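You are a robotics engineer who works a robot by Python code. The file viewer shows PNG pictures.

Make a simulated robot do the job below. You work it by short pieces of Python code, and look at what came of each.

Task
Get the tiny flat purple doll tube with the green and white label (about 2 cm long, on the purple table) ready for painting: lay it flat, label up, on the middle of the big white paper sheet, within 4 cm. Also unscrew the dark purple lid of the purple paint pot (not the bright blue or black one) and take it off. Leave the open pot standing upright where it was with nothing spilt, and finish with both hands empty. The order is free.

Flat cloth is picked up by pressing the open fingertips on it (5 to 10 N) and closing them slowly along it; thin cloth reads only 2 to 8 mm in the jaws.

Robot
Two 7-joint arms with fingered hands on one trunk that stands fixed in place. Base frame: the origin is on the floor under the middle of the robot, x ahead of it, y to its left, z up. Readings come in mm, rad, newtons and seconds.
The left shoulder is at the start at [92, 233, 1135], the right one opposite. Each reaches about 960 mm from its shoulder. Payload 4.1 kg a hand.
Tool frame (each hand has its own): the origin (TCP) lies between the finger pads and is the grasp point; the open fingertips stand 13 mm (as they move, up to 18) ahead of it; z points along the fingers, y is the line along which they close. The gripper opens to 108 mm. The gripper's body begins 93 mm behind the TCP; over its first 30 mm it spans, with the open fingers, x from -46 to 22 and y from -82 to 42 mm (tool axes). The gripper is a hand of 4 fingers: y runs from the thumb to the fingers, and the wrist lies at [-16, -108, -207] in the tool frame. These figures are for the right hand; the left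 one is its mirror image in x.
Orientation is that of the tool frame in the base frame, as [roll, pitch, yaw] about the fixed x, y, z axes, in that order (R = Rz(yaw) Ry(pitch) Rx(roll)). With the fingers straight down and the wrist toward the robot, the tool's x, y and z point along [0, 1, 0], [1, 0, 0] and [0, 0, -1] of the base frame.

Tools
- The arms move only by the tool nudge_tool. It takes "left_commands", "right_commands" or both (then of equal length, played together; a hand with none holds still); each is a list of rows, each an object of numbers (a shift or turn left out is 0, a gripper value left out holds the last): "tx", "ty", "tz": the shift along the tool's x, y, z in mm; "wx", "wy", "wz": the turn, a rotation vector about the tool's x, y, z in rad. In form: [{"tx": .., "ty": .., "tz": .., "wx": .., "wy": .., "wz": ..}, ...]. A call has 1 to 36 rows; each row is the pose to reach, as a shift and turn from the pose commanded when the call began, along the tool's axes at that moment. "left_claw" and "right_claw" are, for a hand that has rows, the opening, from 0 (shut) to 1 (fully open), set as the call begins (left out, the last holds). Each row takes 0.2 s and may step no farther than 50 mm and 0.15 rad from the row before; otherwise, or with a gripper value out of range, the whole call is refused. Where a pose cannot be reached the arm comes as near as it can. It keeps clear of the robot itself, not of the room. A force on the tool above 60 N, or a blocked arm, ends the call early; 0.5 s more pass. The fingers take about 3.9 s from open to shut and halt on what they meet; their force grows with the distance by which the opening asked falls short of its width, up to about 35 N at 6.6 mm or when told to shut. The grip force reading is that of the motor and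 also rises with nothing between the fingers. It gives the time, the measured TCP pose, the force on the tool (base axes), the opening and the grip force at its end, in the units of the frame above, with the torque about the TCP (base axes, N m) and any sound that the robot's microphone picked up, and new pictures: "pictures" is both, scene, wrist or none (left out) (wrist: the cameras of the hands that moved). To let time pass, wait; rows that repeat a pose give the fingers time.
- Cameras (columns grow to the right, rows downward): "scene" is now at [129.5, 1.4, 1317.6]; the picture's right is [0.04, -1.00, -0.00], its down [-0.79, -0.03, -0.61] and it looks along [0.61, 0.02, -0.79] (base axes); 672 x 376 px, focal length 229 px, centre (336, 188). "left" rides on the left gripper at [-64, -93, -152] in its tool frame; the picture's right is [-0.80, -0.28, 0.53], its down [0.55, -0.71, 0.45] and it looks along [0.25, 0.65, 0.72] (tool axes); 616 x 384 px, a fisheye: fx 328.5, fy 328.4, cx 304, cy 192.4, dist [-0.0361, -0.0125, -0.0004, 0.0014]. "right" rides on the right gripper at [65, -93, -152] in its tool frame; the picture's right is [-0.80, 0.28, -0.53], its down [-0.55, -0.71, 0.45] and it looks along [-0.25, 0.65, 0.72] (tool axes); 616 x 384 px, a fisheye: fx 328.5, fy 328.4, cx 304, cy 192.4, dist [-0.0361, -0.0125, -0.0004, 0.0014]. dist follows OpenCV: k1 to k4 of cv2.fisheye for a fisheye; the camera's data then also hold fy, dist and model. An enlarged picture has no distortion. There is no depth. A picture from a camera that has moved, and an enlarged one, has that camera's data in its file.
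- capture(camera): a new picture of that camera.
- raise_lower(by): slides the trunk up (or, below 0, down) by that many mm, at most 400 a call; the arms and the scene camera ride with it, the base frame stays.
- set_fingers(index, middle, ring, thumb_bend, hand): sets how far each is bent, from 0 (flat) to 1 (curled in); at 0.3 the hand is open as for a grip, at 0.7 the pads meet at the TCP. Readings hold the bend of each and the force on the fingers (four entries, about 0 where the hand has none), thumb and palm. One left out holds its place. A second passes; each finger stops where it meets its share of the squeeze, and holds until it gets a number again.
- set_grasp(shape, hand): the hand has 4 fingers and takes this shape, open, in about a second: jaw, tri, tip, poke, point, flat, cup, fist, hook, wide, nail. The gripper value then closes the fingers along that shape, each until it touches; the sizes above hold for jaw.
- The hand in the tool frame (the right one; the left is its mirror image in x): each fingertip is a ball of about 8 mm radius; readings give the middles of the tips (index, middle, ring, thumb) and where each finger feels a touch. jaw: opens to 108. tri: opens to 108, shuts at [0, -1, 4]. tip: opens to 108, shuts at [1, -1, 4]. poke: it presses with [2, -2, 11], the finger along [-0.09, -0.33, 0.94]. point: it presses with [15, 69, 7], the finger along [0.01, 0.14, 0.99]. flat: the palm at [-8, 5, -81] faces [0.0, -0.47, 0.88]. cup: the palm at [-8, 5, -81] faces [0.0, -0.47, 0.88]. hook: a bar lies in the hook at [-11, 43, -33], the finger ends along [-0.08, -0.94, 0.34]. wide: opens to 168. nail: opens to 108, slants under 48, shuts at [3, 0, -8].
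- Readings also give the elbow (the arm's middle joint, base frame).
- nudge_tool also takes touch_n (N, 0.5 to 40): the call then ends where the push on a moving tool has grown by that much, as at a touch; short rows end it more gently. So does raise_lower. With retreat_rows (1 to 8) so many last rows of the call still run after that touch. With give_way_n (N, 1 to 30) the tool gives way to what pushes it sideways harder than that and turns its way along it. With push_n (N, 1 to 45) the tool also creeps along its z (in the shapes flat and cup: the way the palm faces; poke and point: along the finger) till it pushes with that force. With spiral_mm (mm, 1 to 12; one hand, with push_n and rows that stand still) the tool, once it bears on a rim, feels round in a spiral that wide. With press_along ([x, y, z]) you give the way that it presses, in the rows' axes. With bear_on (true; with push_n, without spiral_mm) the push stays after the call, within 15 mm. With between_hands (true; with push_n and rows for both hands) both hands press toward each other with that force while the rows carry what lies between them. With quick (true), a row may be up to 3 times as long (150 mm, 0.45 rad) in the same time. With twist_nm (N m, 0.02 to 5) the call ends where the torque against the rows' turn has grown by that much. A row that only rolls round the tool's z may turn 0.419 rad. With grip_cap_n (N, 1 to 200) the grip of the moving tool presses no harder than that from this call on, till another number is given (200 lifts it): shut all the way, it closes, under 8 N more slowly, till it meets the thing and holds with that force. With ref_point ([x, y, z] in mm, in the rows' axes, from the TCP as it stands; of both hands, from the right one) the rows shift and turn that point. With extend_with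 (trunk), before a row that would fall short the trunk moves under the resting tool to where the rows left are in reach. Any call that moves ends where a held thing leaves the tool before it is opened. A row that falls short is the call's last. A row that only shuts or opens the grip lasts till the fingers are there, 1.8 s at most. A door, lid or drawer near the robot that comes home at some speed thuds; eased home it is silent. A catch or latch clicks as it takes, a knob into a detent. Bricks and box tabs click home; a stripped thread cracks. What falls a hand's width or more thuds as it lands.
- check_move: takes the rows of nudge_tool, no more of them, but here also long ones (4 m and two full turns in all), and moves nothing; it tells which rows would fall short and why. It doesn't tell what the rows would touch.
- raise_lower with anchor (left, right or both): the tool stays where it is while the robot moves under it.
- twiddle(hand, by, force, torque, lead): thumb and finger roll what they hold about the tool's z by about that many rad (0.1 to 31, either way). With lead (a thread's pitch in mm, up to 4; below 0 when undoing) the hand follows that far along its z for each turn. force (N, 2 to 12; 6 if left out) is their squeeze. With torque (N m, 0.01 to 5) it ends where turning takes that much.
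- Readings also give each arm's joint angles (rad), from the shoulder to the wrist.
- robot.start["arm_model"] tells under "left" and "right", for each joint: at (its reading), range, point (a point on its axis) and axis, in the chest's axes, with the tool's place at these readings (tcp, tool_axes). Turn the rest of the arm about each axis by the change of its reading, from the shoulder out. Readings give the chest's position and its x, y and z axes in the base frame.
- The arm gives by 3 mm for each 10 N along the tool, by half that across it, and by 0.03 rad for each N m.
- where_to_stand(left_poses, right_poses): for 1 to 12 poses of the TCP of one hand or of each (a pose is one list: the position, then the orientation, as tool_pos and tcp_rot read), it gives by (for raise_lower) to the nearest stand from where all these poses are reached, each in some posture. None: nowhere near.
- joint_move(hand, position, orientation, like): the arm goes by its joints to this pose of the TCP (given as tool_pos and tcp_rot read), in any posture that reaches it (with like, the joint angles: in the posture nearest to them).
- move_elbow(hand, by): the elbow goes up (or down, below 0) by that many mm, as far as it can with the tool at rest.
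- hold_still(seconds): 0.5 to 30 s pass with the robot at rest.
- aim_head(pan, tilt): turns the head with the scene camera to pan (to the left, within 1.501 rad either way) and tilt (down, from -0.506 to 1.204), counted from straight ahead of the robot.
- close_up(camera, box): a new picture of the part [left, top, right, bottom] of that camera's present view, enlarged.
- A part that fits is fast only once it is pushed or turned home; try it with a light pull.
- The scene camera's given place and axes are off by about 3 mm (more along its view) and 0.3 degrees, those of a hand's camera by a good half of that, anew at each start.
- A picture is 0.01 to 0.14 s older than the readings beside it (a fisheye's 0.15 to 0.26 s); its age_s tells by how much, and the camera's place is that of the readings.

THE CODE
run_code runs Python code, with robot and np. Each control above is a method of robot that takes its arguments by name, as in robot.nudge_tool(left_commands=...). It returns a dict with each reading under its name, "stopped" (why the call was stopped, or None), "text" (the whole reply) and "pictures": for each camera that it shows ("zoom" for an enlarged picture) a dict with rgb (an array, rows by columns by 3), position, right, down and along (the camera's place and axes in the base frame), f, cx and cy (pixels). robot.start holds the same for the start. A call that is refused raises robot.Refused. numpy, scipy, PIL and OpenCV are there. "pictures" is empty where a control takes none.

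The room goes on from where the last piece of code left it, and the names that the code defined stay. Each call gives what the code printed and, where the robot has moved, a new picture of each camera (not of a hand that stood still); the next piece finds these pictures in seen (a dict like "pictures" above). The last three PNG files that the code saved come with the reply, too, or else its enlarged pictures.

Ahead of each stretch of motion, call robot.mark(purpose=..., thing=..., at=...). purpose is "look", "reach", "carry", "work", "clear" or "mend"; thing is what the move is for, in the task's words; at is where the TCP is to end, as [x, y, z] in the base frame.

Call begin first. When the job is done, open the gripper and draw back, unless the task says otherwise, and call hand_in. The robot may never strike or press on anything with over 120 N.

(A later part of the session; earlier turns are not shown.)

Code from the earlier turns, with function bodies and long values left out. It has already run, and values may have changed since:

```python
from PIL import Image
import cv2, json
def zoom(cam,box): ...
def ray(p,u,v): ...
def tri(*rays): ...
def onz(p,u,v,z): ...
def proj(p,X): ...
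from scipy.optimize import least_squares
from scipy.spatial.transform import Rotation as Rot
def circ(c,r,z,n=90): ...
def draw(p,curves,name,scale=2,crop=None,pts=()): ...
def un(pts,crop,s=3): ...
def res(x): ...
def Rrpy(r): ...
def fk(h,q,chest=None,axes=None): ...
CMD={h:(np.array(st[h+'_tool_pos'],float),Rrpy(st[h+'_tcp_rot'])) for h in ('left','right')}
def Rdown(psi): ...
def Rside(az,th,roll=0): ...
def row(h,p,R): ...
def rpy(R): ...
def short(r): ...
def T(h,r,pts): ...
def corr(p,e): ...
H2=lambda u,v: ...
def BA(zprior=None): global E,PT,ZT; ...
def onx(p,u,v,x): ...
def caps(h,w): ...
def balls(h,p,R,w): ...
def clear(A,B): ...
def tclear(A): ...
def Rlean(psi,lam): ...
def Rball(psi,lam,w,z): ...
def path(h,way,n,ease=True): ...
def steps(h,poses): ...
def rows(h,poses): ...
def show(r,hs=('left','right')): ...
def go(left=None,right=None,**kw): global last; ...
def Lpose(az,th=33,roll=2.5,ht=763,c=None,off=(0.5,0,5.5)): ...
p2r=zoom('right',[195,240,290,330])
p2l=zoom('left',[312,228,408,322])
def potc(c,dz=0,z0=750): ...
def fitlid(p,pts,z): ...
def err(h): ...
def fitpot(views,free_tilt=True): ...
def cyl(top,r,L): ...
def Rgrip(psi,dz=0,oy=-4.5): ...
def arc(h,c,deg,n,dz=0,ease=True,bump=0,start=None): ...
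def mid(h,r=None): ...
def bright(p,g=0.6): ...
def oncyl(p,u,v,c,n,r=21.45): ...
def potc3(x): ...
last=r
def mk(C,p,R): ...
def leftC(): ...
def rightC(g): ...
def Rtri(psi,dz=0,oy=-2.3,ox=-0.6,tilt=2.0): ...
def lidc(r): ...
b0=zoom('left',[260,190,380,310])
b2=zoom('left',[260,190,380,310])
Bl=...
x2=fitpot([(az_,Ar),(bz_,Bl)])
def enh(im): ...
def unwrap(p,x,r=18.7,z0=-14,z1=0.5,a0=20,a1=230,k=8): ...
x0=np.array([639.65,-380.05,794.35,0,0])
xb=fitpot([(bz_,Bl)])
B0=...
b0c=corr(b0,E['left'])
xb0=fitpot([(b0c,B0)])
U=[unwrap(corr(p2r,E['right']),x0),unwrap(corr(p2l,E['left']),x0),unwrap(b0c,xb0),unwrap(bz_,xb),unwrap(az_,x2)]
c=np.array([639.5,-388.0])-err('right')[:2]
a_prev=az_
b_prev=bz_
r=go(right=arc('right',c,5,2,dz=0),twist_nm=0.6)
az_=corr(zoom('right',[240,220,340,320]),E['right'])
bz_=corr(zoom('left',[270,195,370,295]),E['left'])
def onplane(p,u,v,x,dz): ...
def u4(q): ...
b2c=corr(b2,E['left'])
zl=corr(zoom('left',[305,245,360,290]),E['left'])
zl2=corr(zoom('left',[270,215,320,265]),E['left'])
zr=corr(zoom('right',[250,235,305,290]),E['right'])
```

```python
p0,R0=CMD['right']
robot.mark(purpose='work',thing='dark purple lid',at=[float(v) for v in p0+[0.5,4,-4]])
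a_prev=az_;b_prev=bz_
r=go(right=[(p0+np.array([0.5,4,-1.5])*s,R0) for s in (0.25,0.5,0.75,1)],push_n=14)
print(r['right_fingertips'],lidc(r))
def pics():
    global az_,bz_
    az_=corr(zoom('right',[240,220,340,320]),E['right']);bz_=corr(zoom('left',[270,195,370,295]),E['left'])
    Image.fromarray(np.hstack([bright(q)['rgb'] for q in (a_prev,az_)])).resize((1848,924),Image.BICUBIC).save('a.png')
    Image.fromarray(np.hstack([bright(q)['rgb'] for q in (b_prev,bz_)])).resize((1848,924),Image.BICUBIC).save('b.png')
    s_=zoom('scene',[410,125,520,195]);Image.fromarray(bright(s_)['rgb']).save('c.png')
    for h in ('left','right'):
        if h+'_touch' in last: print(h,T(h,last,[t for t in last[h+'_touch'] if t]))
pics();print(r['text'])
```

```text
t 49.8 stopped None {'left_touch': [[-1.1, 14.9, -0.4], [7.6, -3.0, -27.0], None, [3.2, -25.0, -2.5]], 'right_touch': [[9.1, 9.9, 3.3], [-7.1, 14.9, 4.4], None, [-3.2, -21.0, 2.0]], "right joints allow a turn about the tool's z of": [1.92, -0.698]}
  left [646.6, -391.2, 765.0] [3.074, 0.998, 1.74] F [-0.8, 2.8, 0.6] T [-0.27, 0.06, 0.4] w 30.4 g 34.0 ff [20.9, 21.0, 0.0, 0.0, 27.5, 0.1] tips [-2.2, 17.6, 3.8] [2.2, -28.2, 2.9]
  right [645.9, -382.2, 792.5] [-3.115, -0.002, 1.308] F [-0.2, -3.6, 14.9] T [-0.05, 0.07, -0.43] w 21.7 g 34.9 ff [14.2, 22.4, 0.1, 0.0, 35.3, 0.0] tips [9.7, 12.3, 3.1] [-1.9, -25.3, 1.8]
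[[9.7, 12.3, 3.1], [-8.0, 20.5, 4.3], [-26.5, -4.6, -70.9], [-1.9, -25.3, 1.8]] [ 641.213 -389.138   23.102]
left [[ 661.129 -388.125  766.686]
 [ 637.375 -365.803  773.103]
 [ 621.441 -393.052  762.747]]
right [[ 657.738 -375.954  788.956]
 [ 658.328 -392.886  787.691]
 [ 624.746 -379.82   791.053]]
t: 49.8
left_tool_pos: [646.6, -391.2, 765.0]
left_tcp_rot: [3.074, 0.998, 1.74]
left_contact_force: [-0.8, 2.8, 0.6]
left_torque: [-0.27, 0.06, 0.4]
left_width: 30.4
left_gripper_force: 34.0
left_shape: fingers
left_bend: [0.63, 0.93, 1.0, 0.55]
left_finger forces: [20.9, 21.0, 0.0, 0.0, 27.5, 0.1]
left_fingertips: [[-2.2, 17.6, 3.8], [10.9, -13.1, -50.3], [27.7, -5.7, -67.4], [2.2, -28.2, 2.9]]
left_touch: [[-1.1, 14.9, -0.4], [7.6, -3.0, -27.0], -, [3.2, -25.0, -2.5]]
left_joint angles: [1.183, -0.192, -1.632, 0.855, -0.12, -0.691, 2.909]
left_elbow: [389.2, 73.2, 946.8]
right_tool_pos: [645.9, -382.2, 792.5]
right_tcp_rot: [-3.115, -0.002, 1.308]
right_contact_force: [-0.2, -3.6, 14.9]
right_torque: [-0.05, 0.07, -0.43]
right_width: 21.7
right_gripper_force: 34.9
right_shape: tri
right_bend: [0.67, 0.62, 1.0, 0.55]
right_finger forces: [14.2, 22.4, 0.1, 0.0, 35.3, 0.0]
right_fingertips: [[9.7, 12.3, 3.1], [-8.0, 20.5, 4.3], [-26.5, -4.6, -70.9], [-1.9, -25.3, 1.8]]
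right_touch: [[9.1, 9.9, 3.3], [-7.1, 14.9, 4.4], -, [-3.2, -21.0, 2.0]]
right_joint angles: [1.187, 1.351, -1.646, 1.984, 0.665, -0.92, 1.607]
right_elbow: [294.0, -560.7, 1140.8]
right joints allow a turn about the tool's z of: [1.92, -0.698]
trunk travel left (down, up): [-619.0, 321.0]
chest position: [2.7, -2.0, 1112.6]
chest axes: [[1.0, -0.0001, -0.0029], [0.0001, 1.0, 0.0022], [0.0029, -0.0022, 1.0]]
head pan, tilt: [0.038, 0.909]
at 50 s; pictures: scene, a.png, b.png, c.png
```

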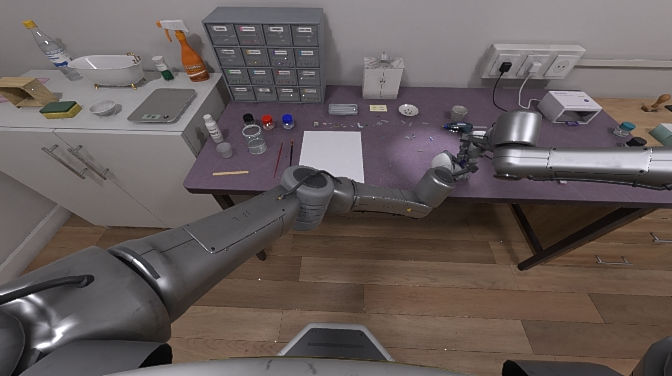

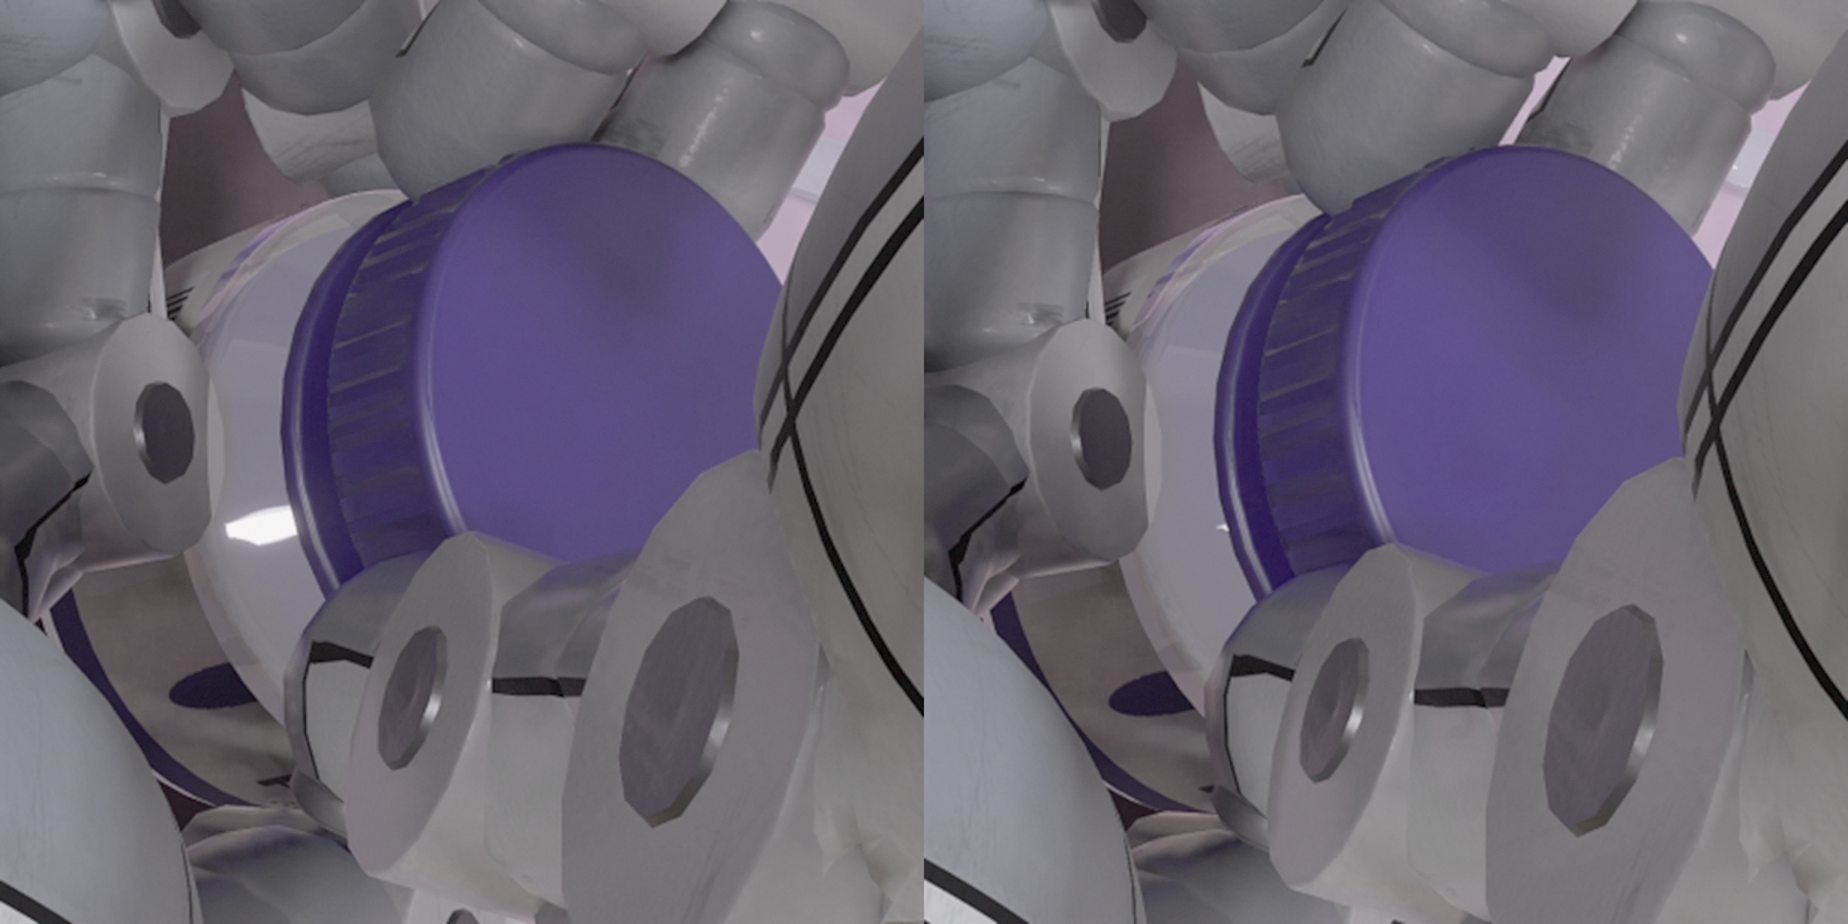

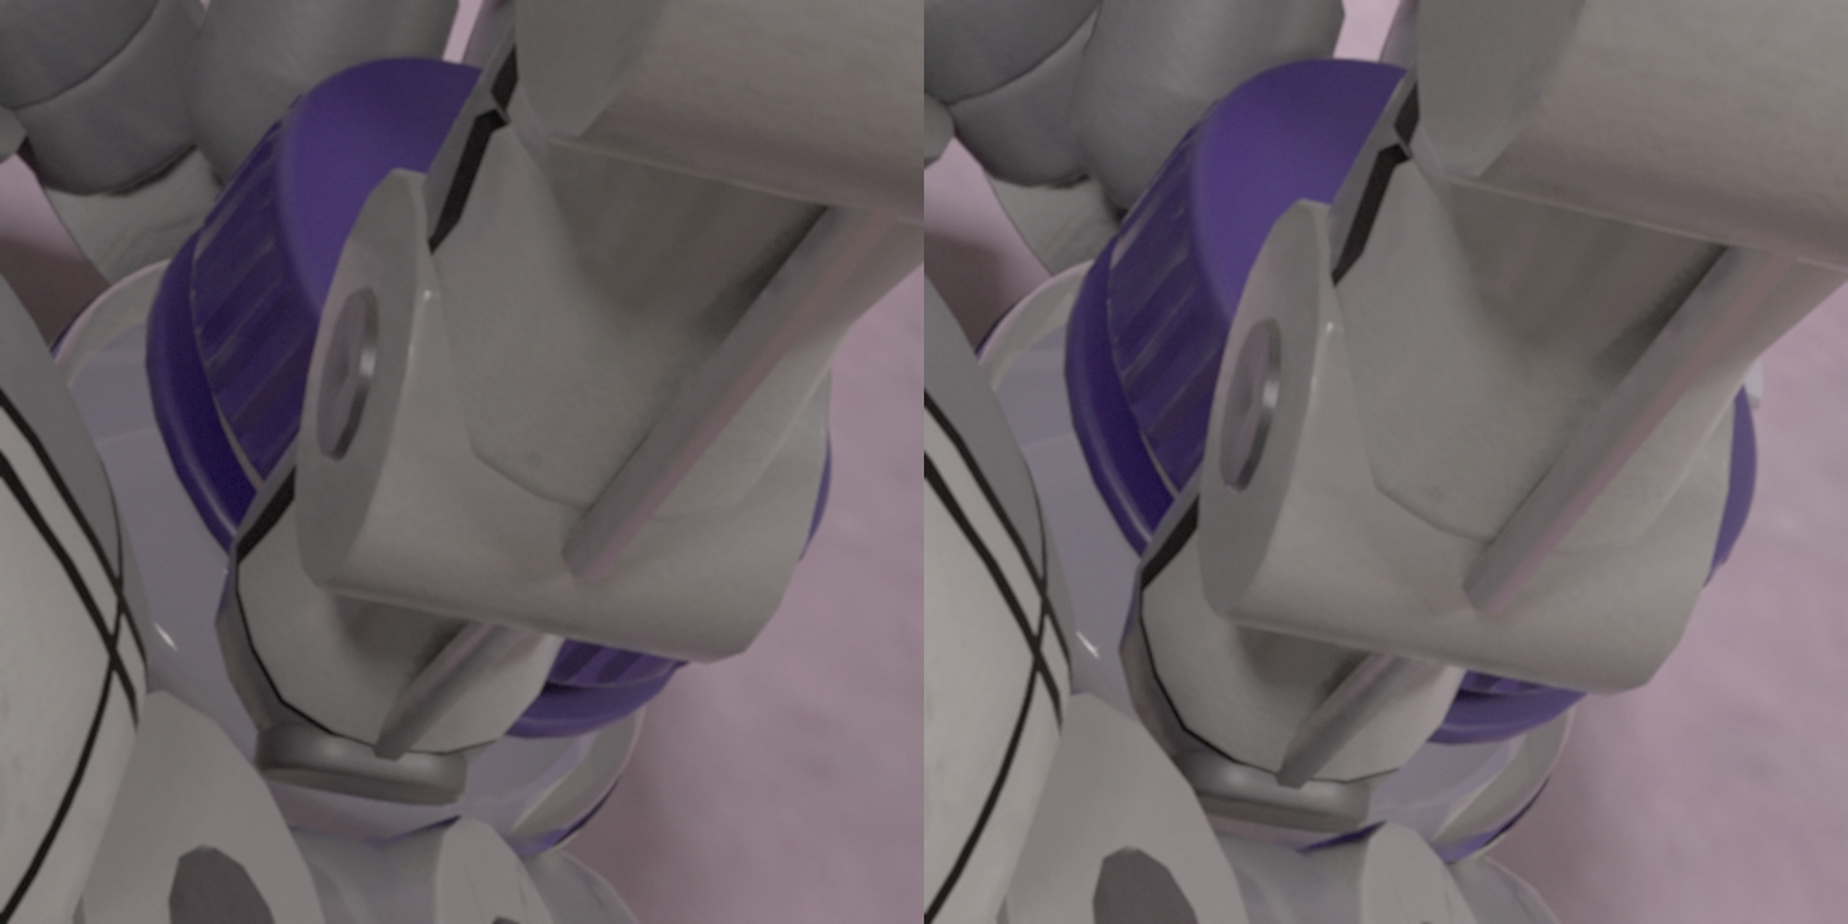

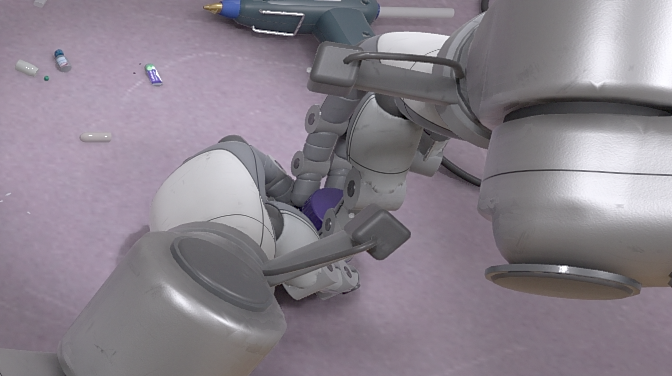

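```python
def touchc(r,h='right',rad=17.5):
    P=T(h,r,[t for t in r[h+'_touch'] if t])
    return least_squares(lambda c:np.linalg.norm(P[:,:2]-c,axis=1)-rad,P.mean(0)[:2]).x
print(touchc(last))
c=np.array([641,-387.5])
a_prev=az_;b_prev=bz_
r=go(right=arc('right',c,7,3),push_n=15,twist_nm=0.5)
print(r['right_fingertips'],lidc(r));pics()
```

```text
[ 642.297 -384.554]
t 50.9 stopped None {'left_touch': [[-1.1, 14.5, -0.3], [8.3, -2.8, -26.9], None, [2.8, -23.7, -2.7]], 'right_touch': [[4.9, 7.2, 5.9], [-8.7, 17.1, 3.4], None, [-3.4, -17.6, 0.6]], "right joints allow a turn about the tool's z of": [2.094, -0.524]}
  left [647.5, -391.4, 766.2] [3.072, 0.998, 1.732] F [2.0, -0.5, -0.1] T [-0.13, 0.02, 0.08] w 30.3 g 36.1 ff [24.7, 21.9, 0.0, 0.0, 25.1, 0.0] tips [-2.2, 17.6, 3.8] [2.2, -28.2, 2.9]
  right [644.0, -378.2, 790.3] [-3.108, -0.004, 1.445] F [-1.0, 4.4, 11.4] T [0.06, 0.01, -0.12] w 21.6 g 34.3 ff [14.1, 20.6, 0.0, 0.1, 30.0, 0.0] tips [9.0, 8.0, 1.7] [-1.9, -22.8, 1.8]
[[9.0, 8.0, 1.7], [-8.0, 20.5, 4.3], [-26.5, -4.6, -70.9], [-1.9, -22.8, 1.8]] [ 640.618 -389.124   22.569]
left [[ 661.676 -388.585  767.833]
 [ 638.581 -365.611  773.663]
 [ 623.594 -392.86   764.414]]
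right [[ 651.56  -374.192  784.181]
 [ 659.752 -388.945  786.293]
 [ 626.102 -379.364  790.278]]
at 51 s; pictures: scene, right, a.png, b.png, c.png
```

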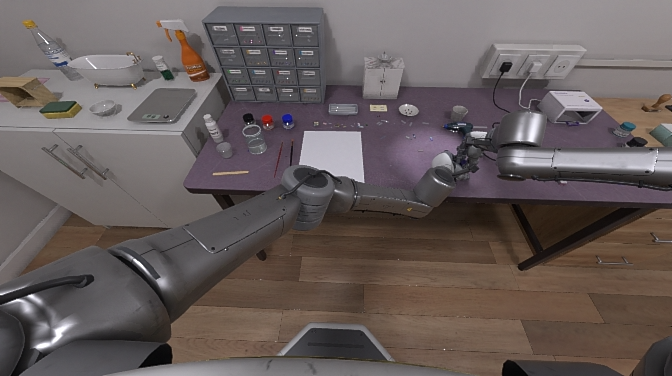

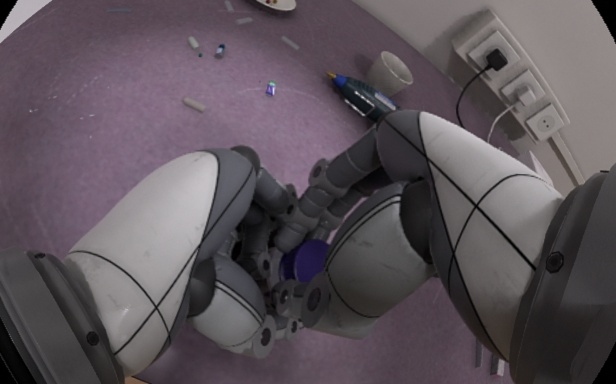

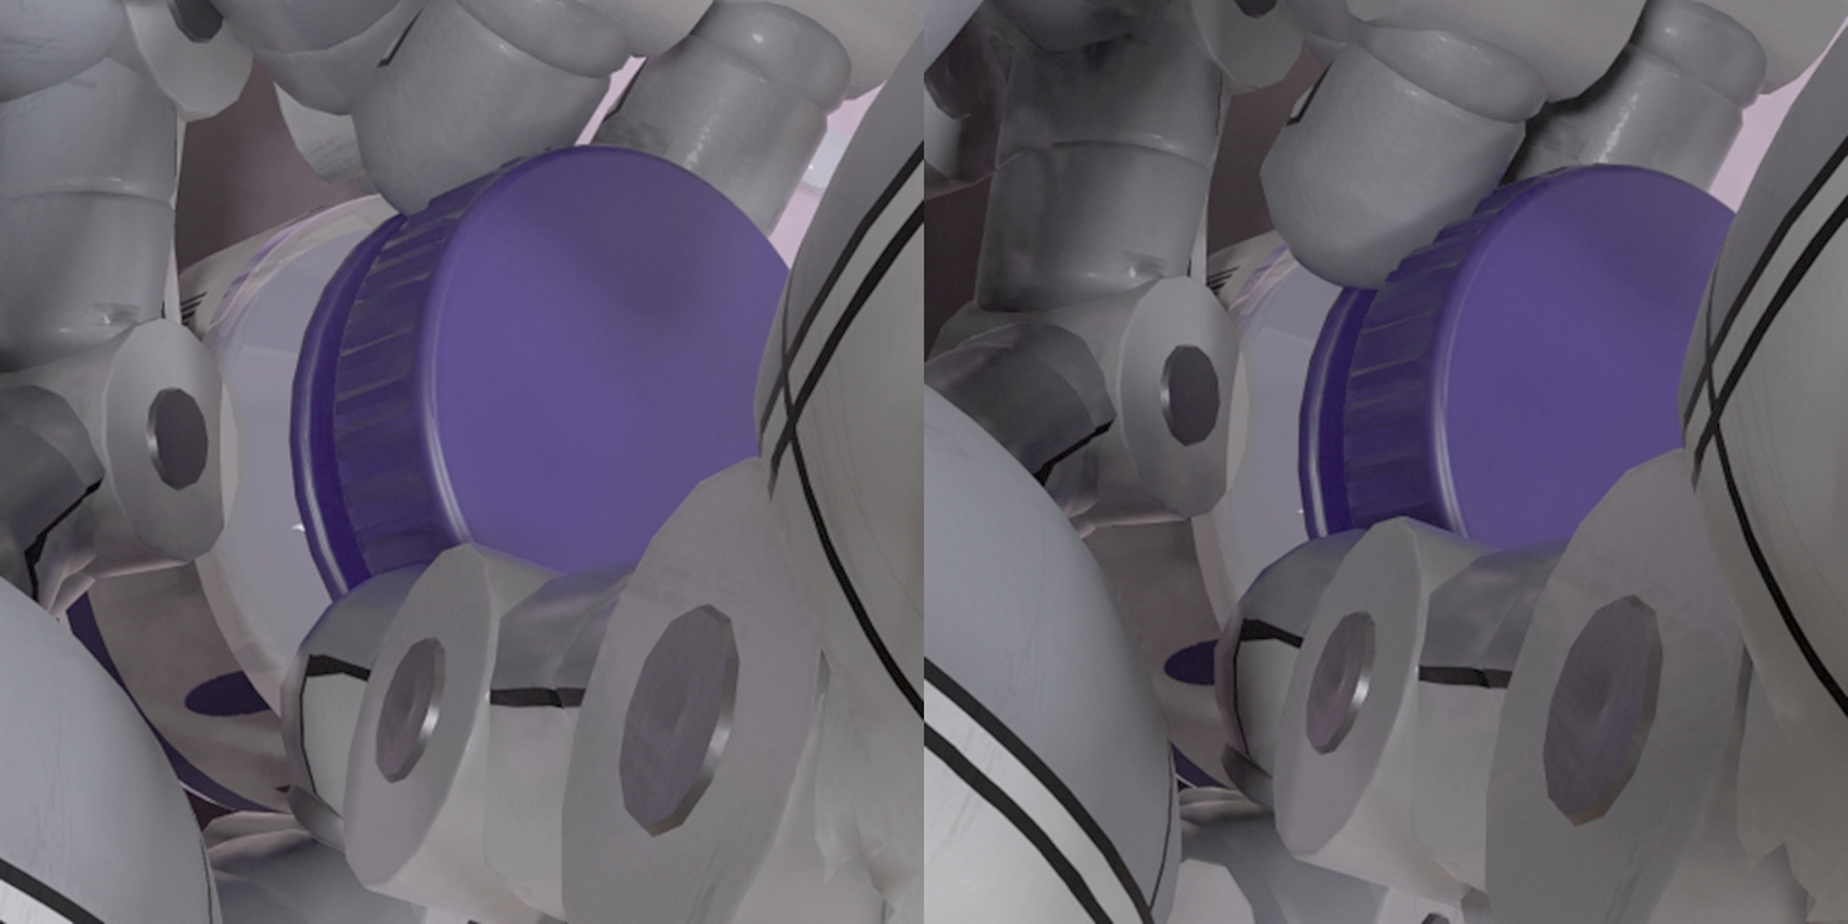

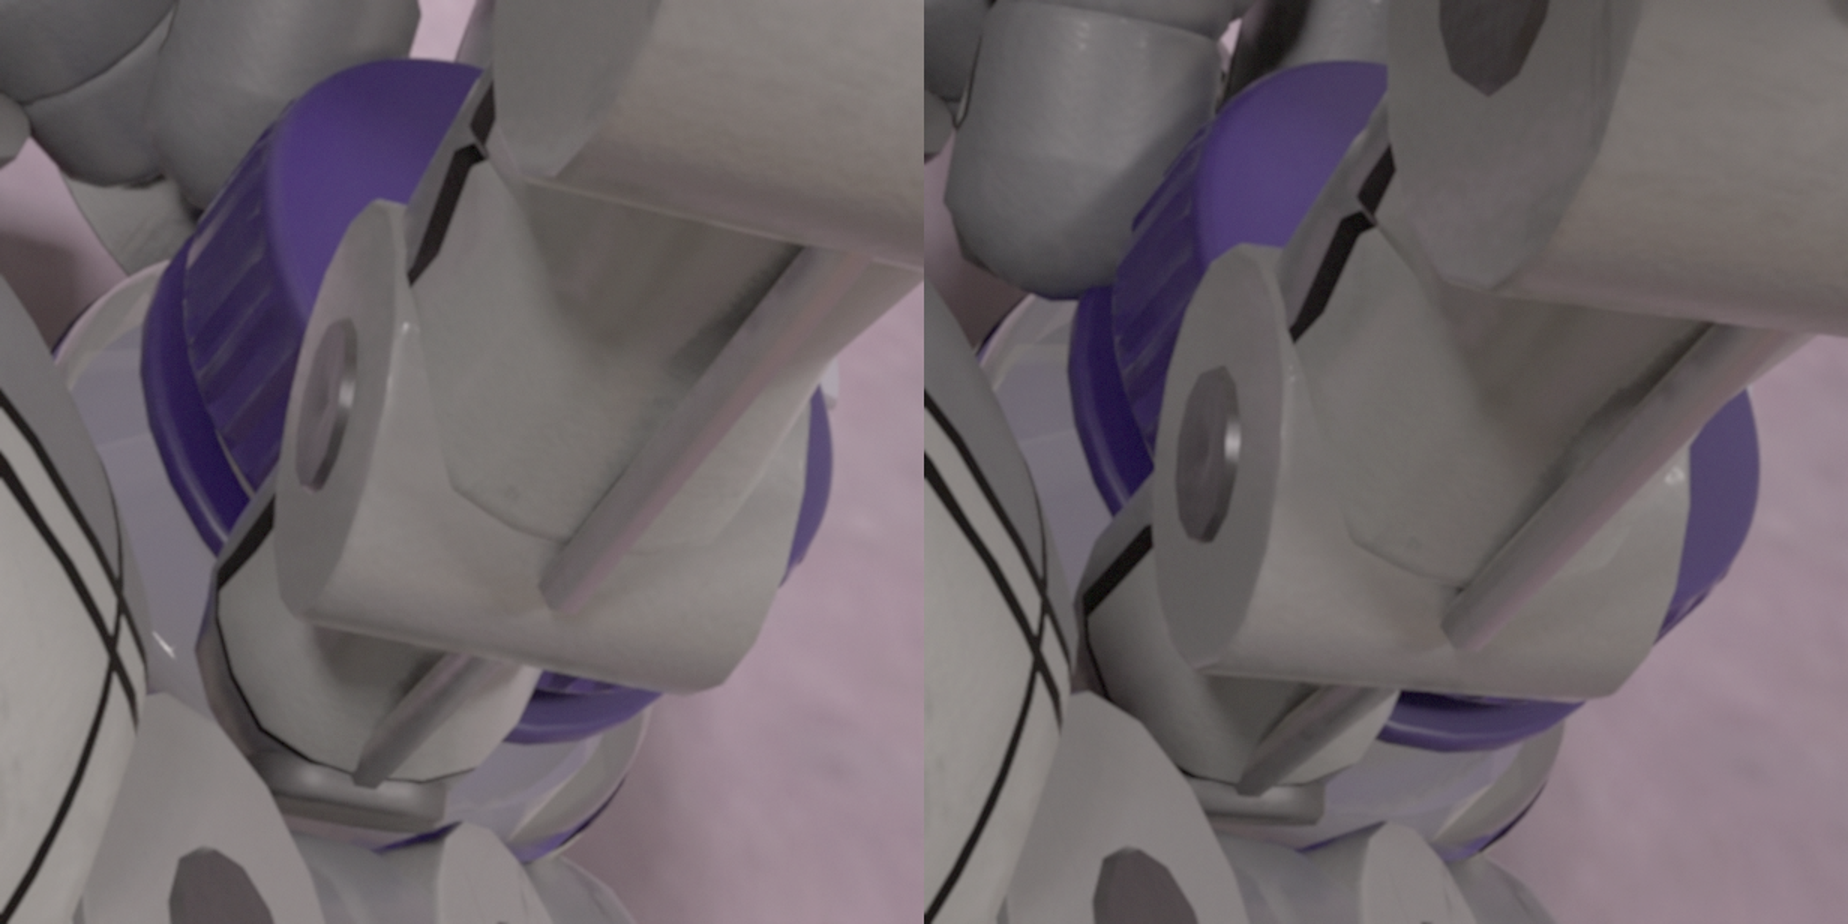

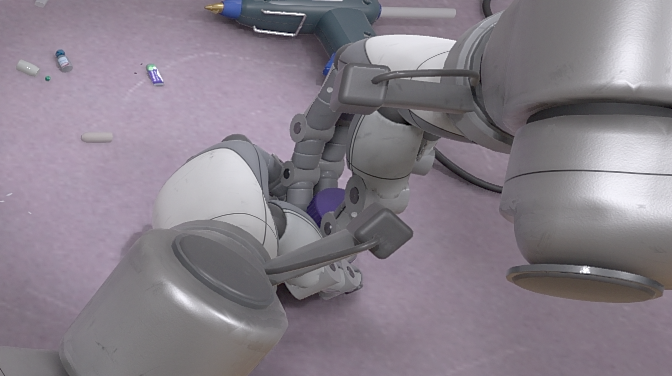

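```python
def enh2(im):
    f=im.astype(float);g=cv2.GaussianBlur(f.mean(2),(0,0),0.8);m=f[...,2]>1.35*f[...,1];lo,hi=np.percentile(g[m],[1,98]);return np.clip((g-lo)/(hi-lo)*255,0,255).astype(np.uint8)
Image.fromarray(np.hstack([cv2.resize(enh2(q['rgb'][70:370,80:230]),None,fx=4,fy=4,interpolation=cv2.INTER_CUBIC) for q in (b_prev,bz_)])).save('a.png')
Image.fromarray(np.hstack([cv2.resize(enh2(q['rgb'][110:410,u0:u0+170]),None,fx=4,fy=4,interpolation=cv2.INTER_CUBIC) for q,u0 in ((a_prev,170),(az_,220))])).save('b.png')
```

```text
at 51 s; pictures: a.png, b.png
```

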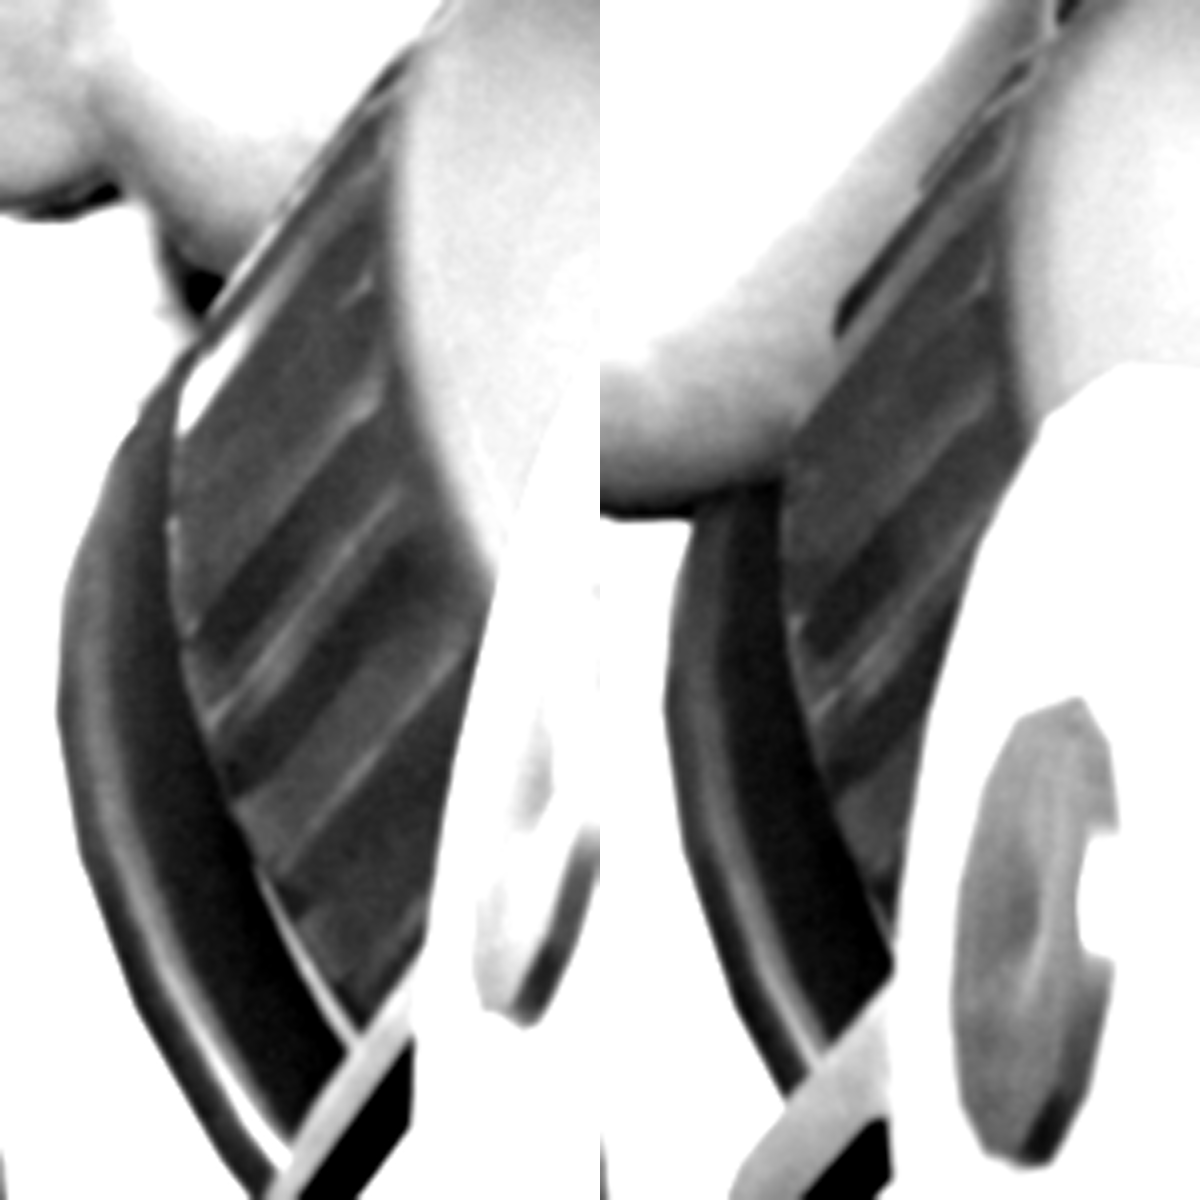

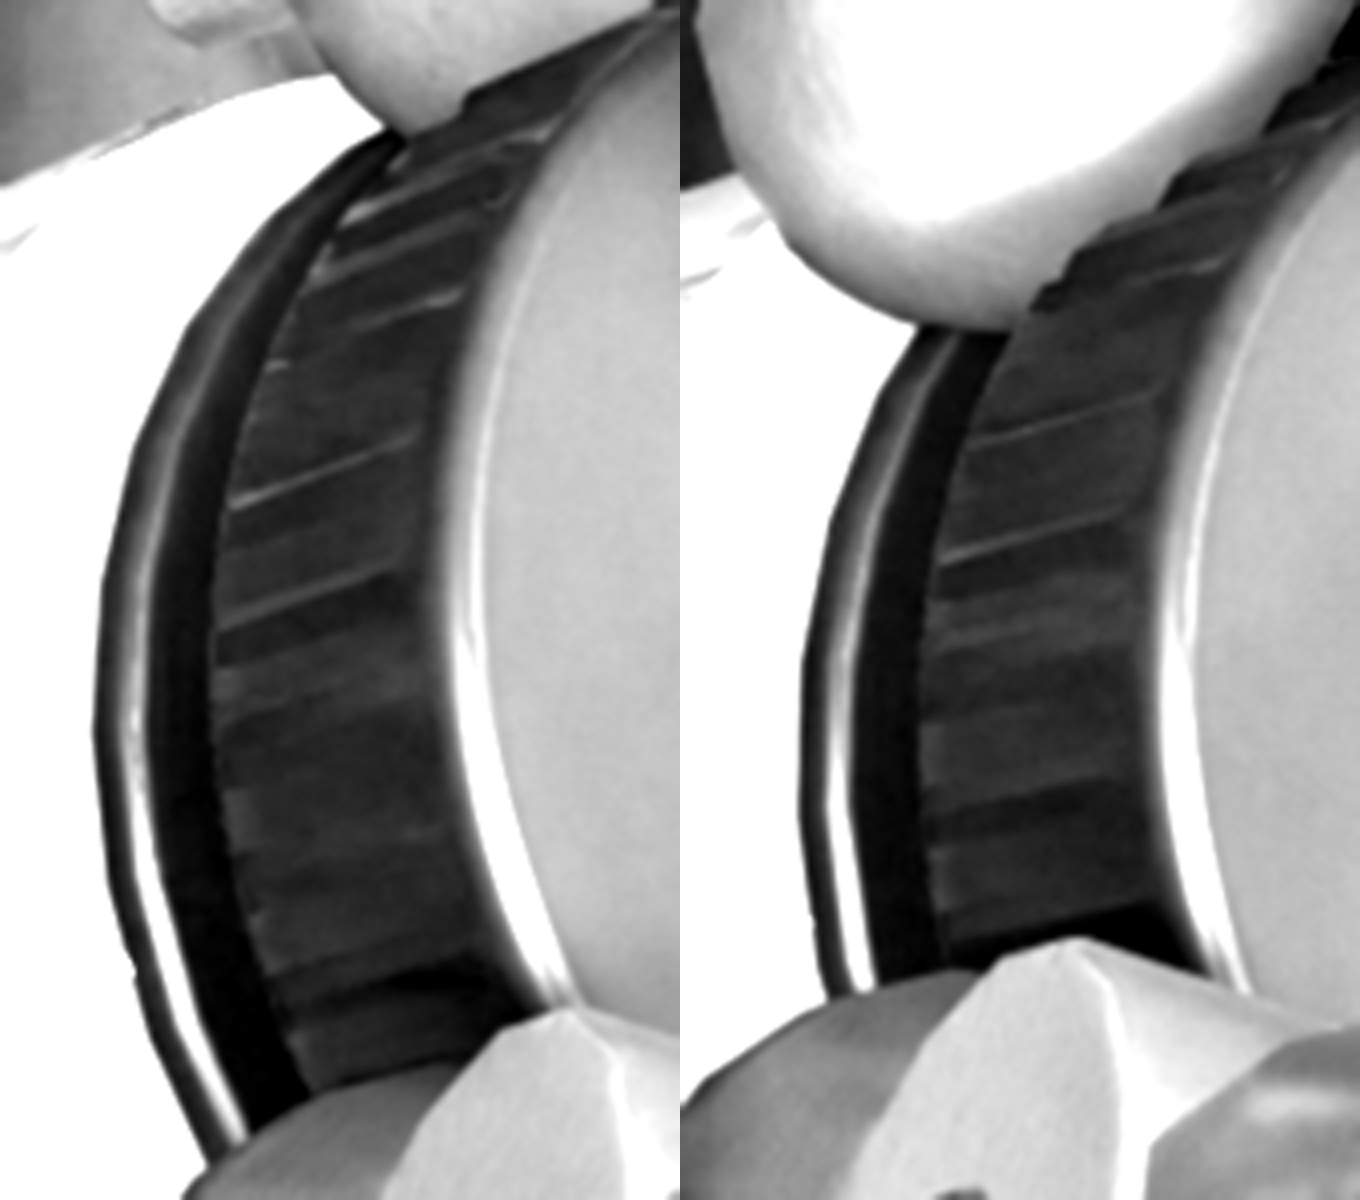

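```python
p2lc=corr(p2l,E['left'])
u5=lambda q:un(q,(200,270),5)
print('init v',[onplane(p2lc,*q,x0,-12.6) for q in u5([(425,383),(572,473),(730,543),(880,573),(1020,578)])],'r',[onplane(p2lc,*q,x0,-9.9) for q in u5([(530,292),(648,362),(772,415),(903,455)])])
Bl={'top':un([(1385,65),(1300,65),(1235,100),(1200,165),(1203,250),(1748,400),(1759,470),(1740,555),(1690,600)],(0,0),1.5),
    'lb':un([(1113,300),(1118,380),(1148,455),(1480,705),(1560,702)],(0,0),1.5),
    'lt':un([(1020,305),(985,345),(1485,848),(1530,808),(1562,740)],(0,0),1.5)}
Bl={k:[(u-616,v) for u,v in q] for k,q in Bl.items()}
Ar={'top':un([(1600,165),(1530,185),(1470,245),(1437,340),(1435,440),(1452,525),(1680,180),(1730,208)],(0,0),1.5),'lb':un([(1375,295),(1352,360),(1344,450),(1350,520)],(0,0),1.5),'lt':un([(1275,255),(1235,305),(1194,525),(1222,615)],(0,0),1.5)}
Ar={k:[(u-616,v) for u,v in q] for k,q in Ar.items()}
x3=fitpot([(az_,Ar),(bz_,Bl)]);x3b=fitpot([(bz_,Bl)])
print('drip',oncyl(az_,1165/1.5-616,665/1.5,x3[:3],[x3[3],x3[4],1]))
print('now v',[onplane(bz_,*q,x3b,-13) for q in un([(677-600,570),(665-600,705),(685-600,850),(735-600,1000)],(80,70),4)])
print('now r',[onplane(bz_,*q,x3b,-9.9) for q in un([(797-600,625),(815-600,722)],(80,70),4)])
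Image.fromarray(cv2.resize(enh2(p2l['rgb'][70:320,160:330]),None,fx=4,fy=4,interpolation=cv2.INTER_CUBIC)).save('a.png')
```

```text
init v [(145.9, 18.8), (156.8, 18.9), (168.1, 19.0), (179.2, 18.8), (190.4, 18.7)] r [(148.2, 17.5), (157.5, 17.6), (167.0, 17.6), (177.1, 17.7)]
[ 637.818 -388.629  798.808   -0.025   -0.123   18.928] 1.1136612552875131
[ 640.329 -391.461  796.714   -0.049   -0.147   18.747] 0.09322043720340889
drip (np.float64(135.5016525689466), np.float64(-31.96881086315007))
now v [(80.6, 19.5), (91.8, 19.7), (102.6, 19.8), (113.1, 19.9)]
now r [(90.9, 18.2), (98.8, 18.1)]
at 51 s; pictures: a.png
```

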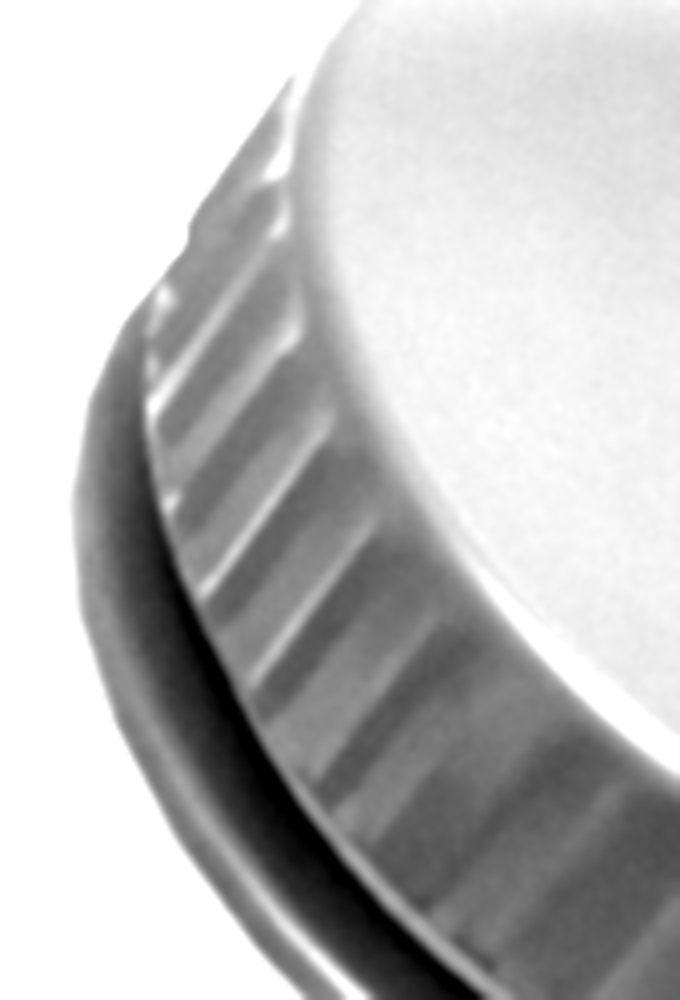

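```python
import glob,os
fs=sorted(glob.glob('*zoom*.png')+glob.glob('*/*zoom*.png'));print(fs[-24:])
ims=[np.array(Image.open(f).convert('RGB').resize((200,200))) for f in fs[-24:]]
Image.fromarray(np.vstack([np.hstack(ims[i:i+8]) for i in (0,8,16)])).save('a.png')
```

```text
['pics/103_zoom.png', 'pics/104_zoom.png', 'pics/107_zoom.png', 'pics/108_zoom.png', 'pics/111_zoom.png', 'pics/112_zoom.png', 'pics/115_zoom.png', 'pics/117_zoom.png', 'pics/118_zoom.png', 'pics/121_zoom.png', 'pics/122_zoom.png', 'pics/124_zoom.png', 'pics/125_zoom.png', 'pics/127_zoom.png', 'pics/128_zoom.png', 'pics/130_zoom.png', 'pics/131_zoom.png', 'pics/132_zoom.png', 'pics/134_zoom.png', 'pics/135_zoom.png', 'pics/136_zoom.png', 'pics/139_zoom.png', 'pics/140_zoom.png', 'pics/141_zoom.png']
at 51 s; pictures: a.png
```

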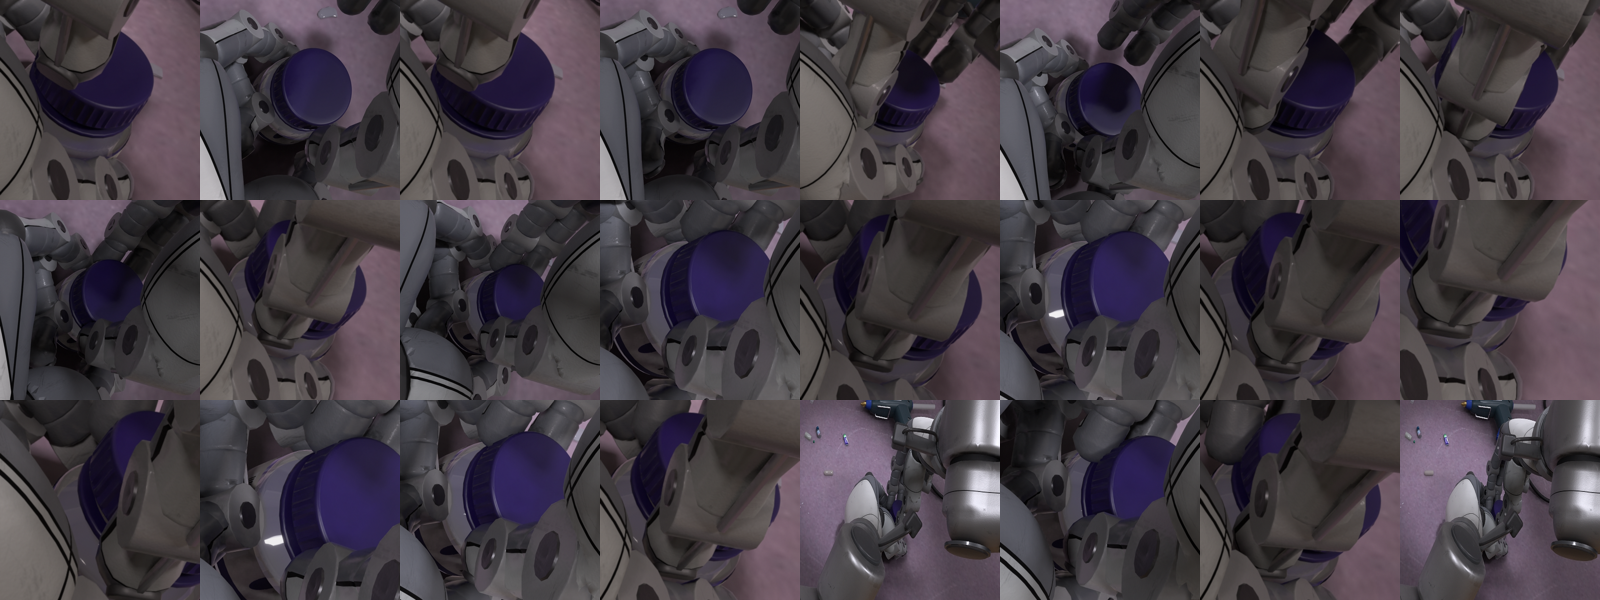

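```python
ld=lambda n:np.array(Image.open(f'pics/{n}_zoom.png').convert('RGB'))
Image.fromarray(np.hstack([cv2.resize(enh2(ld(n)[120:370,85:195]),None,fx=4,fy=4,interpolation=cv2.INTER_CUBIC) for n in (125,128,135,140)])).save('a.png')
Image.fromarray(np.hstack([cv2.resize(enh2(ld(n)[130:400,u0:u0+110]),None,fx=4,fy=4,interpolation=cv2.INTER_CUBIC) for n,u0 in ((124,175),(127,175),(134,180),(139,235))])).save('b.png')
```

```text
at 51 s; pictures: a.png, b.png
```

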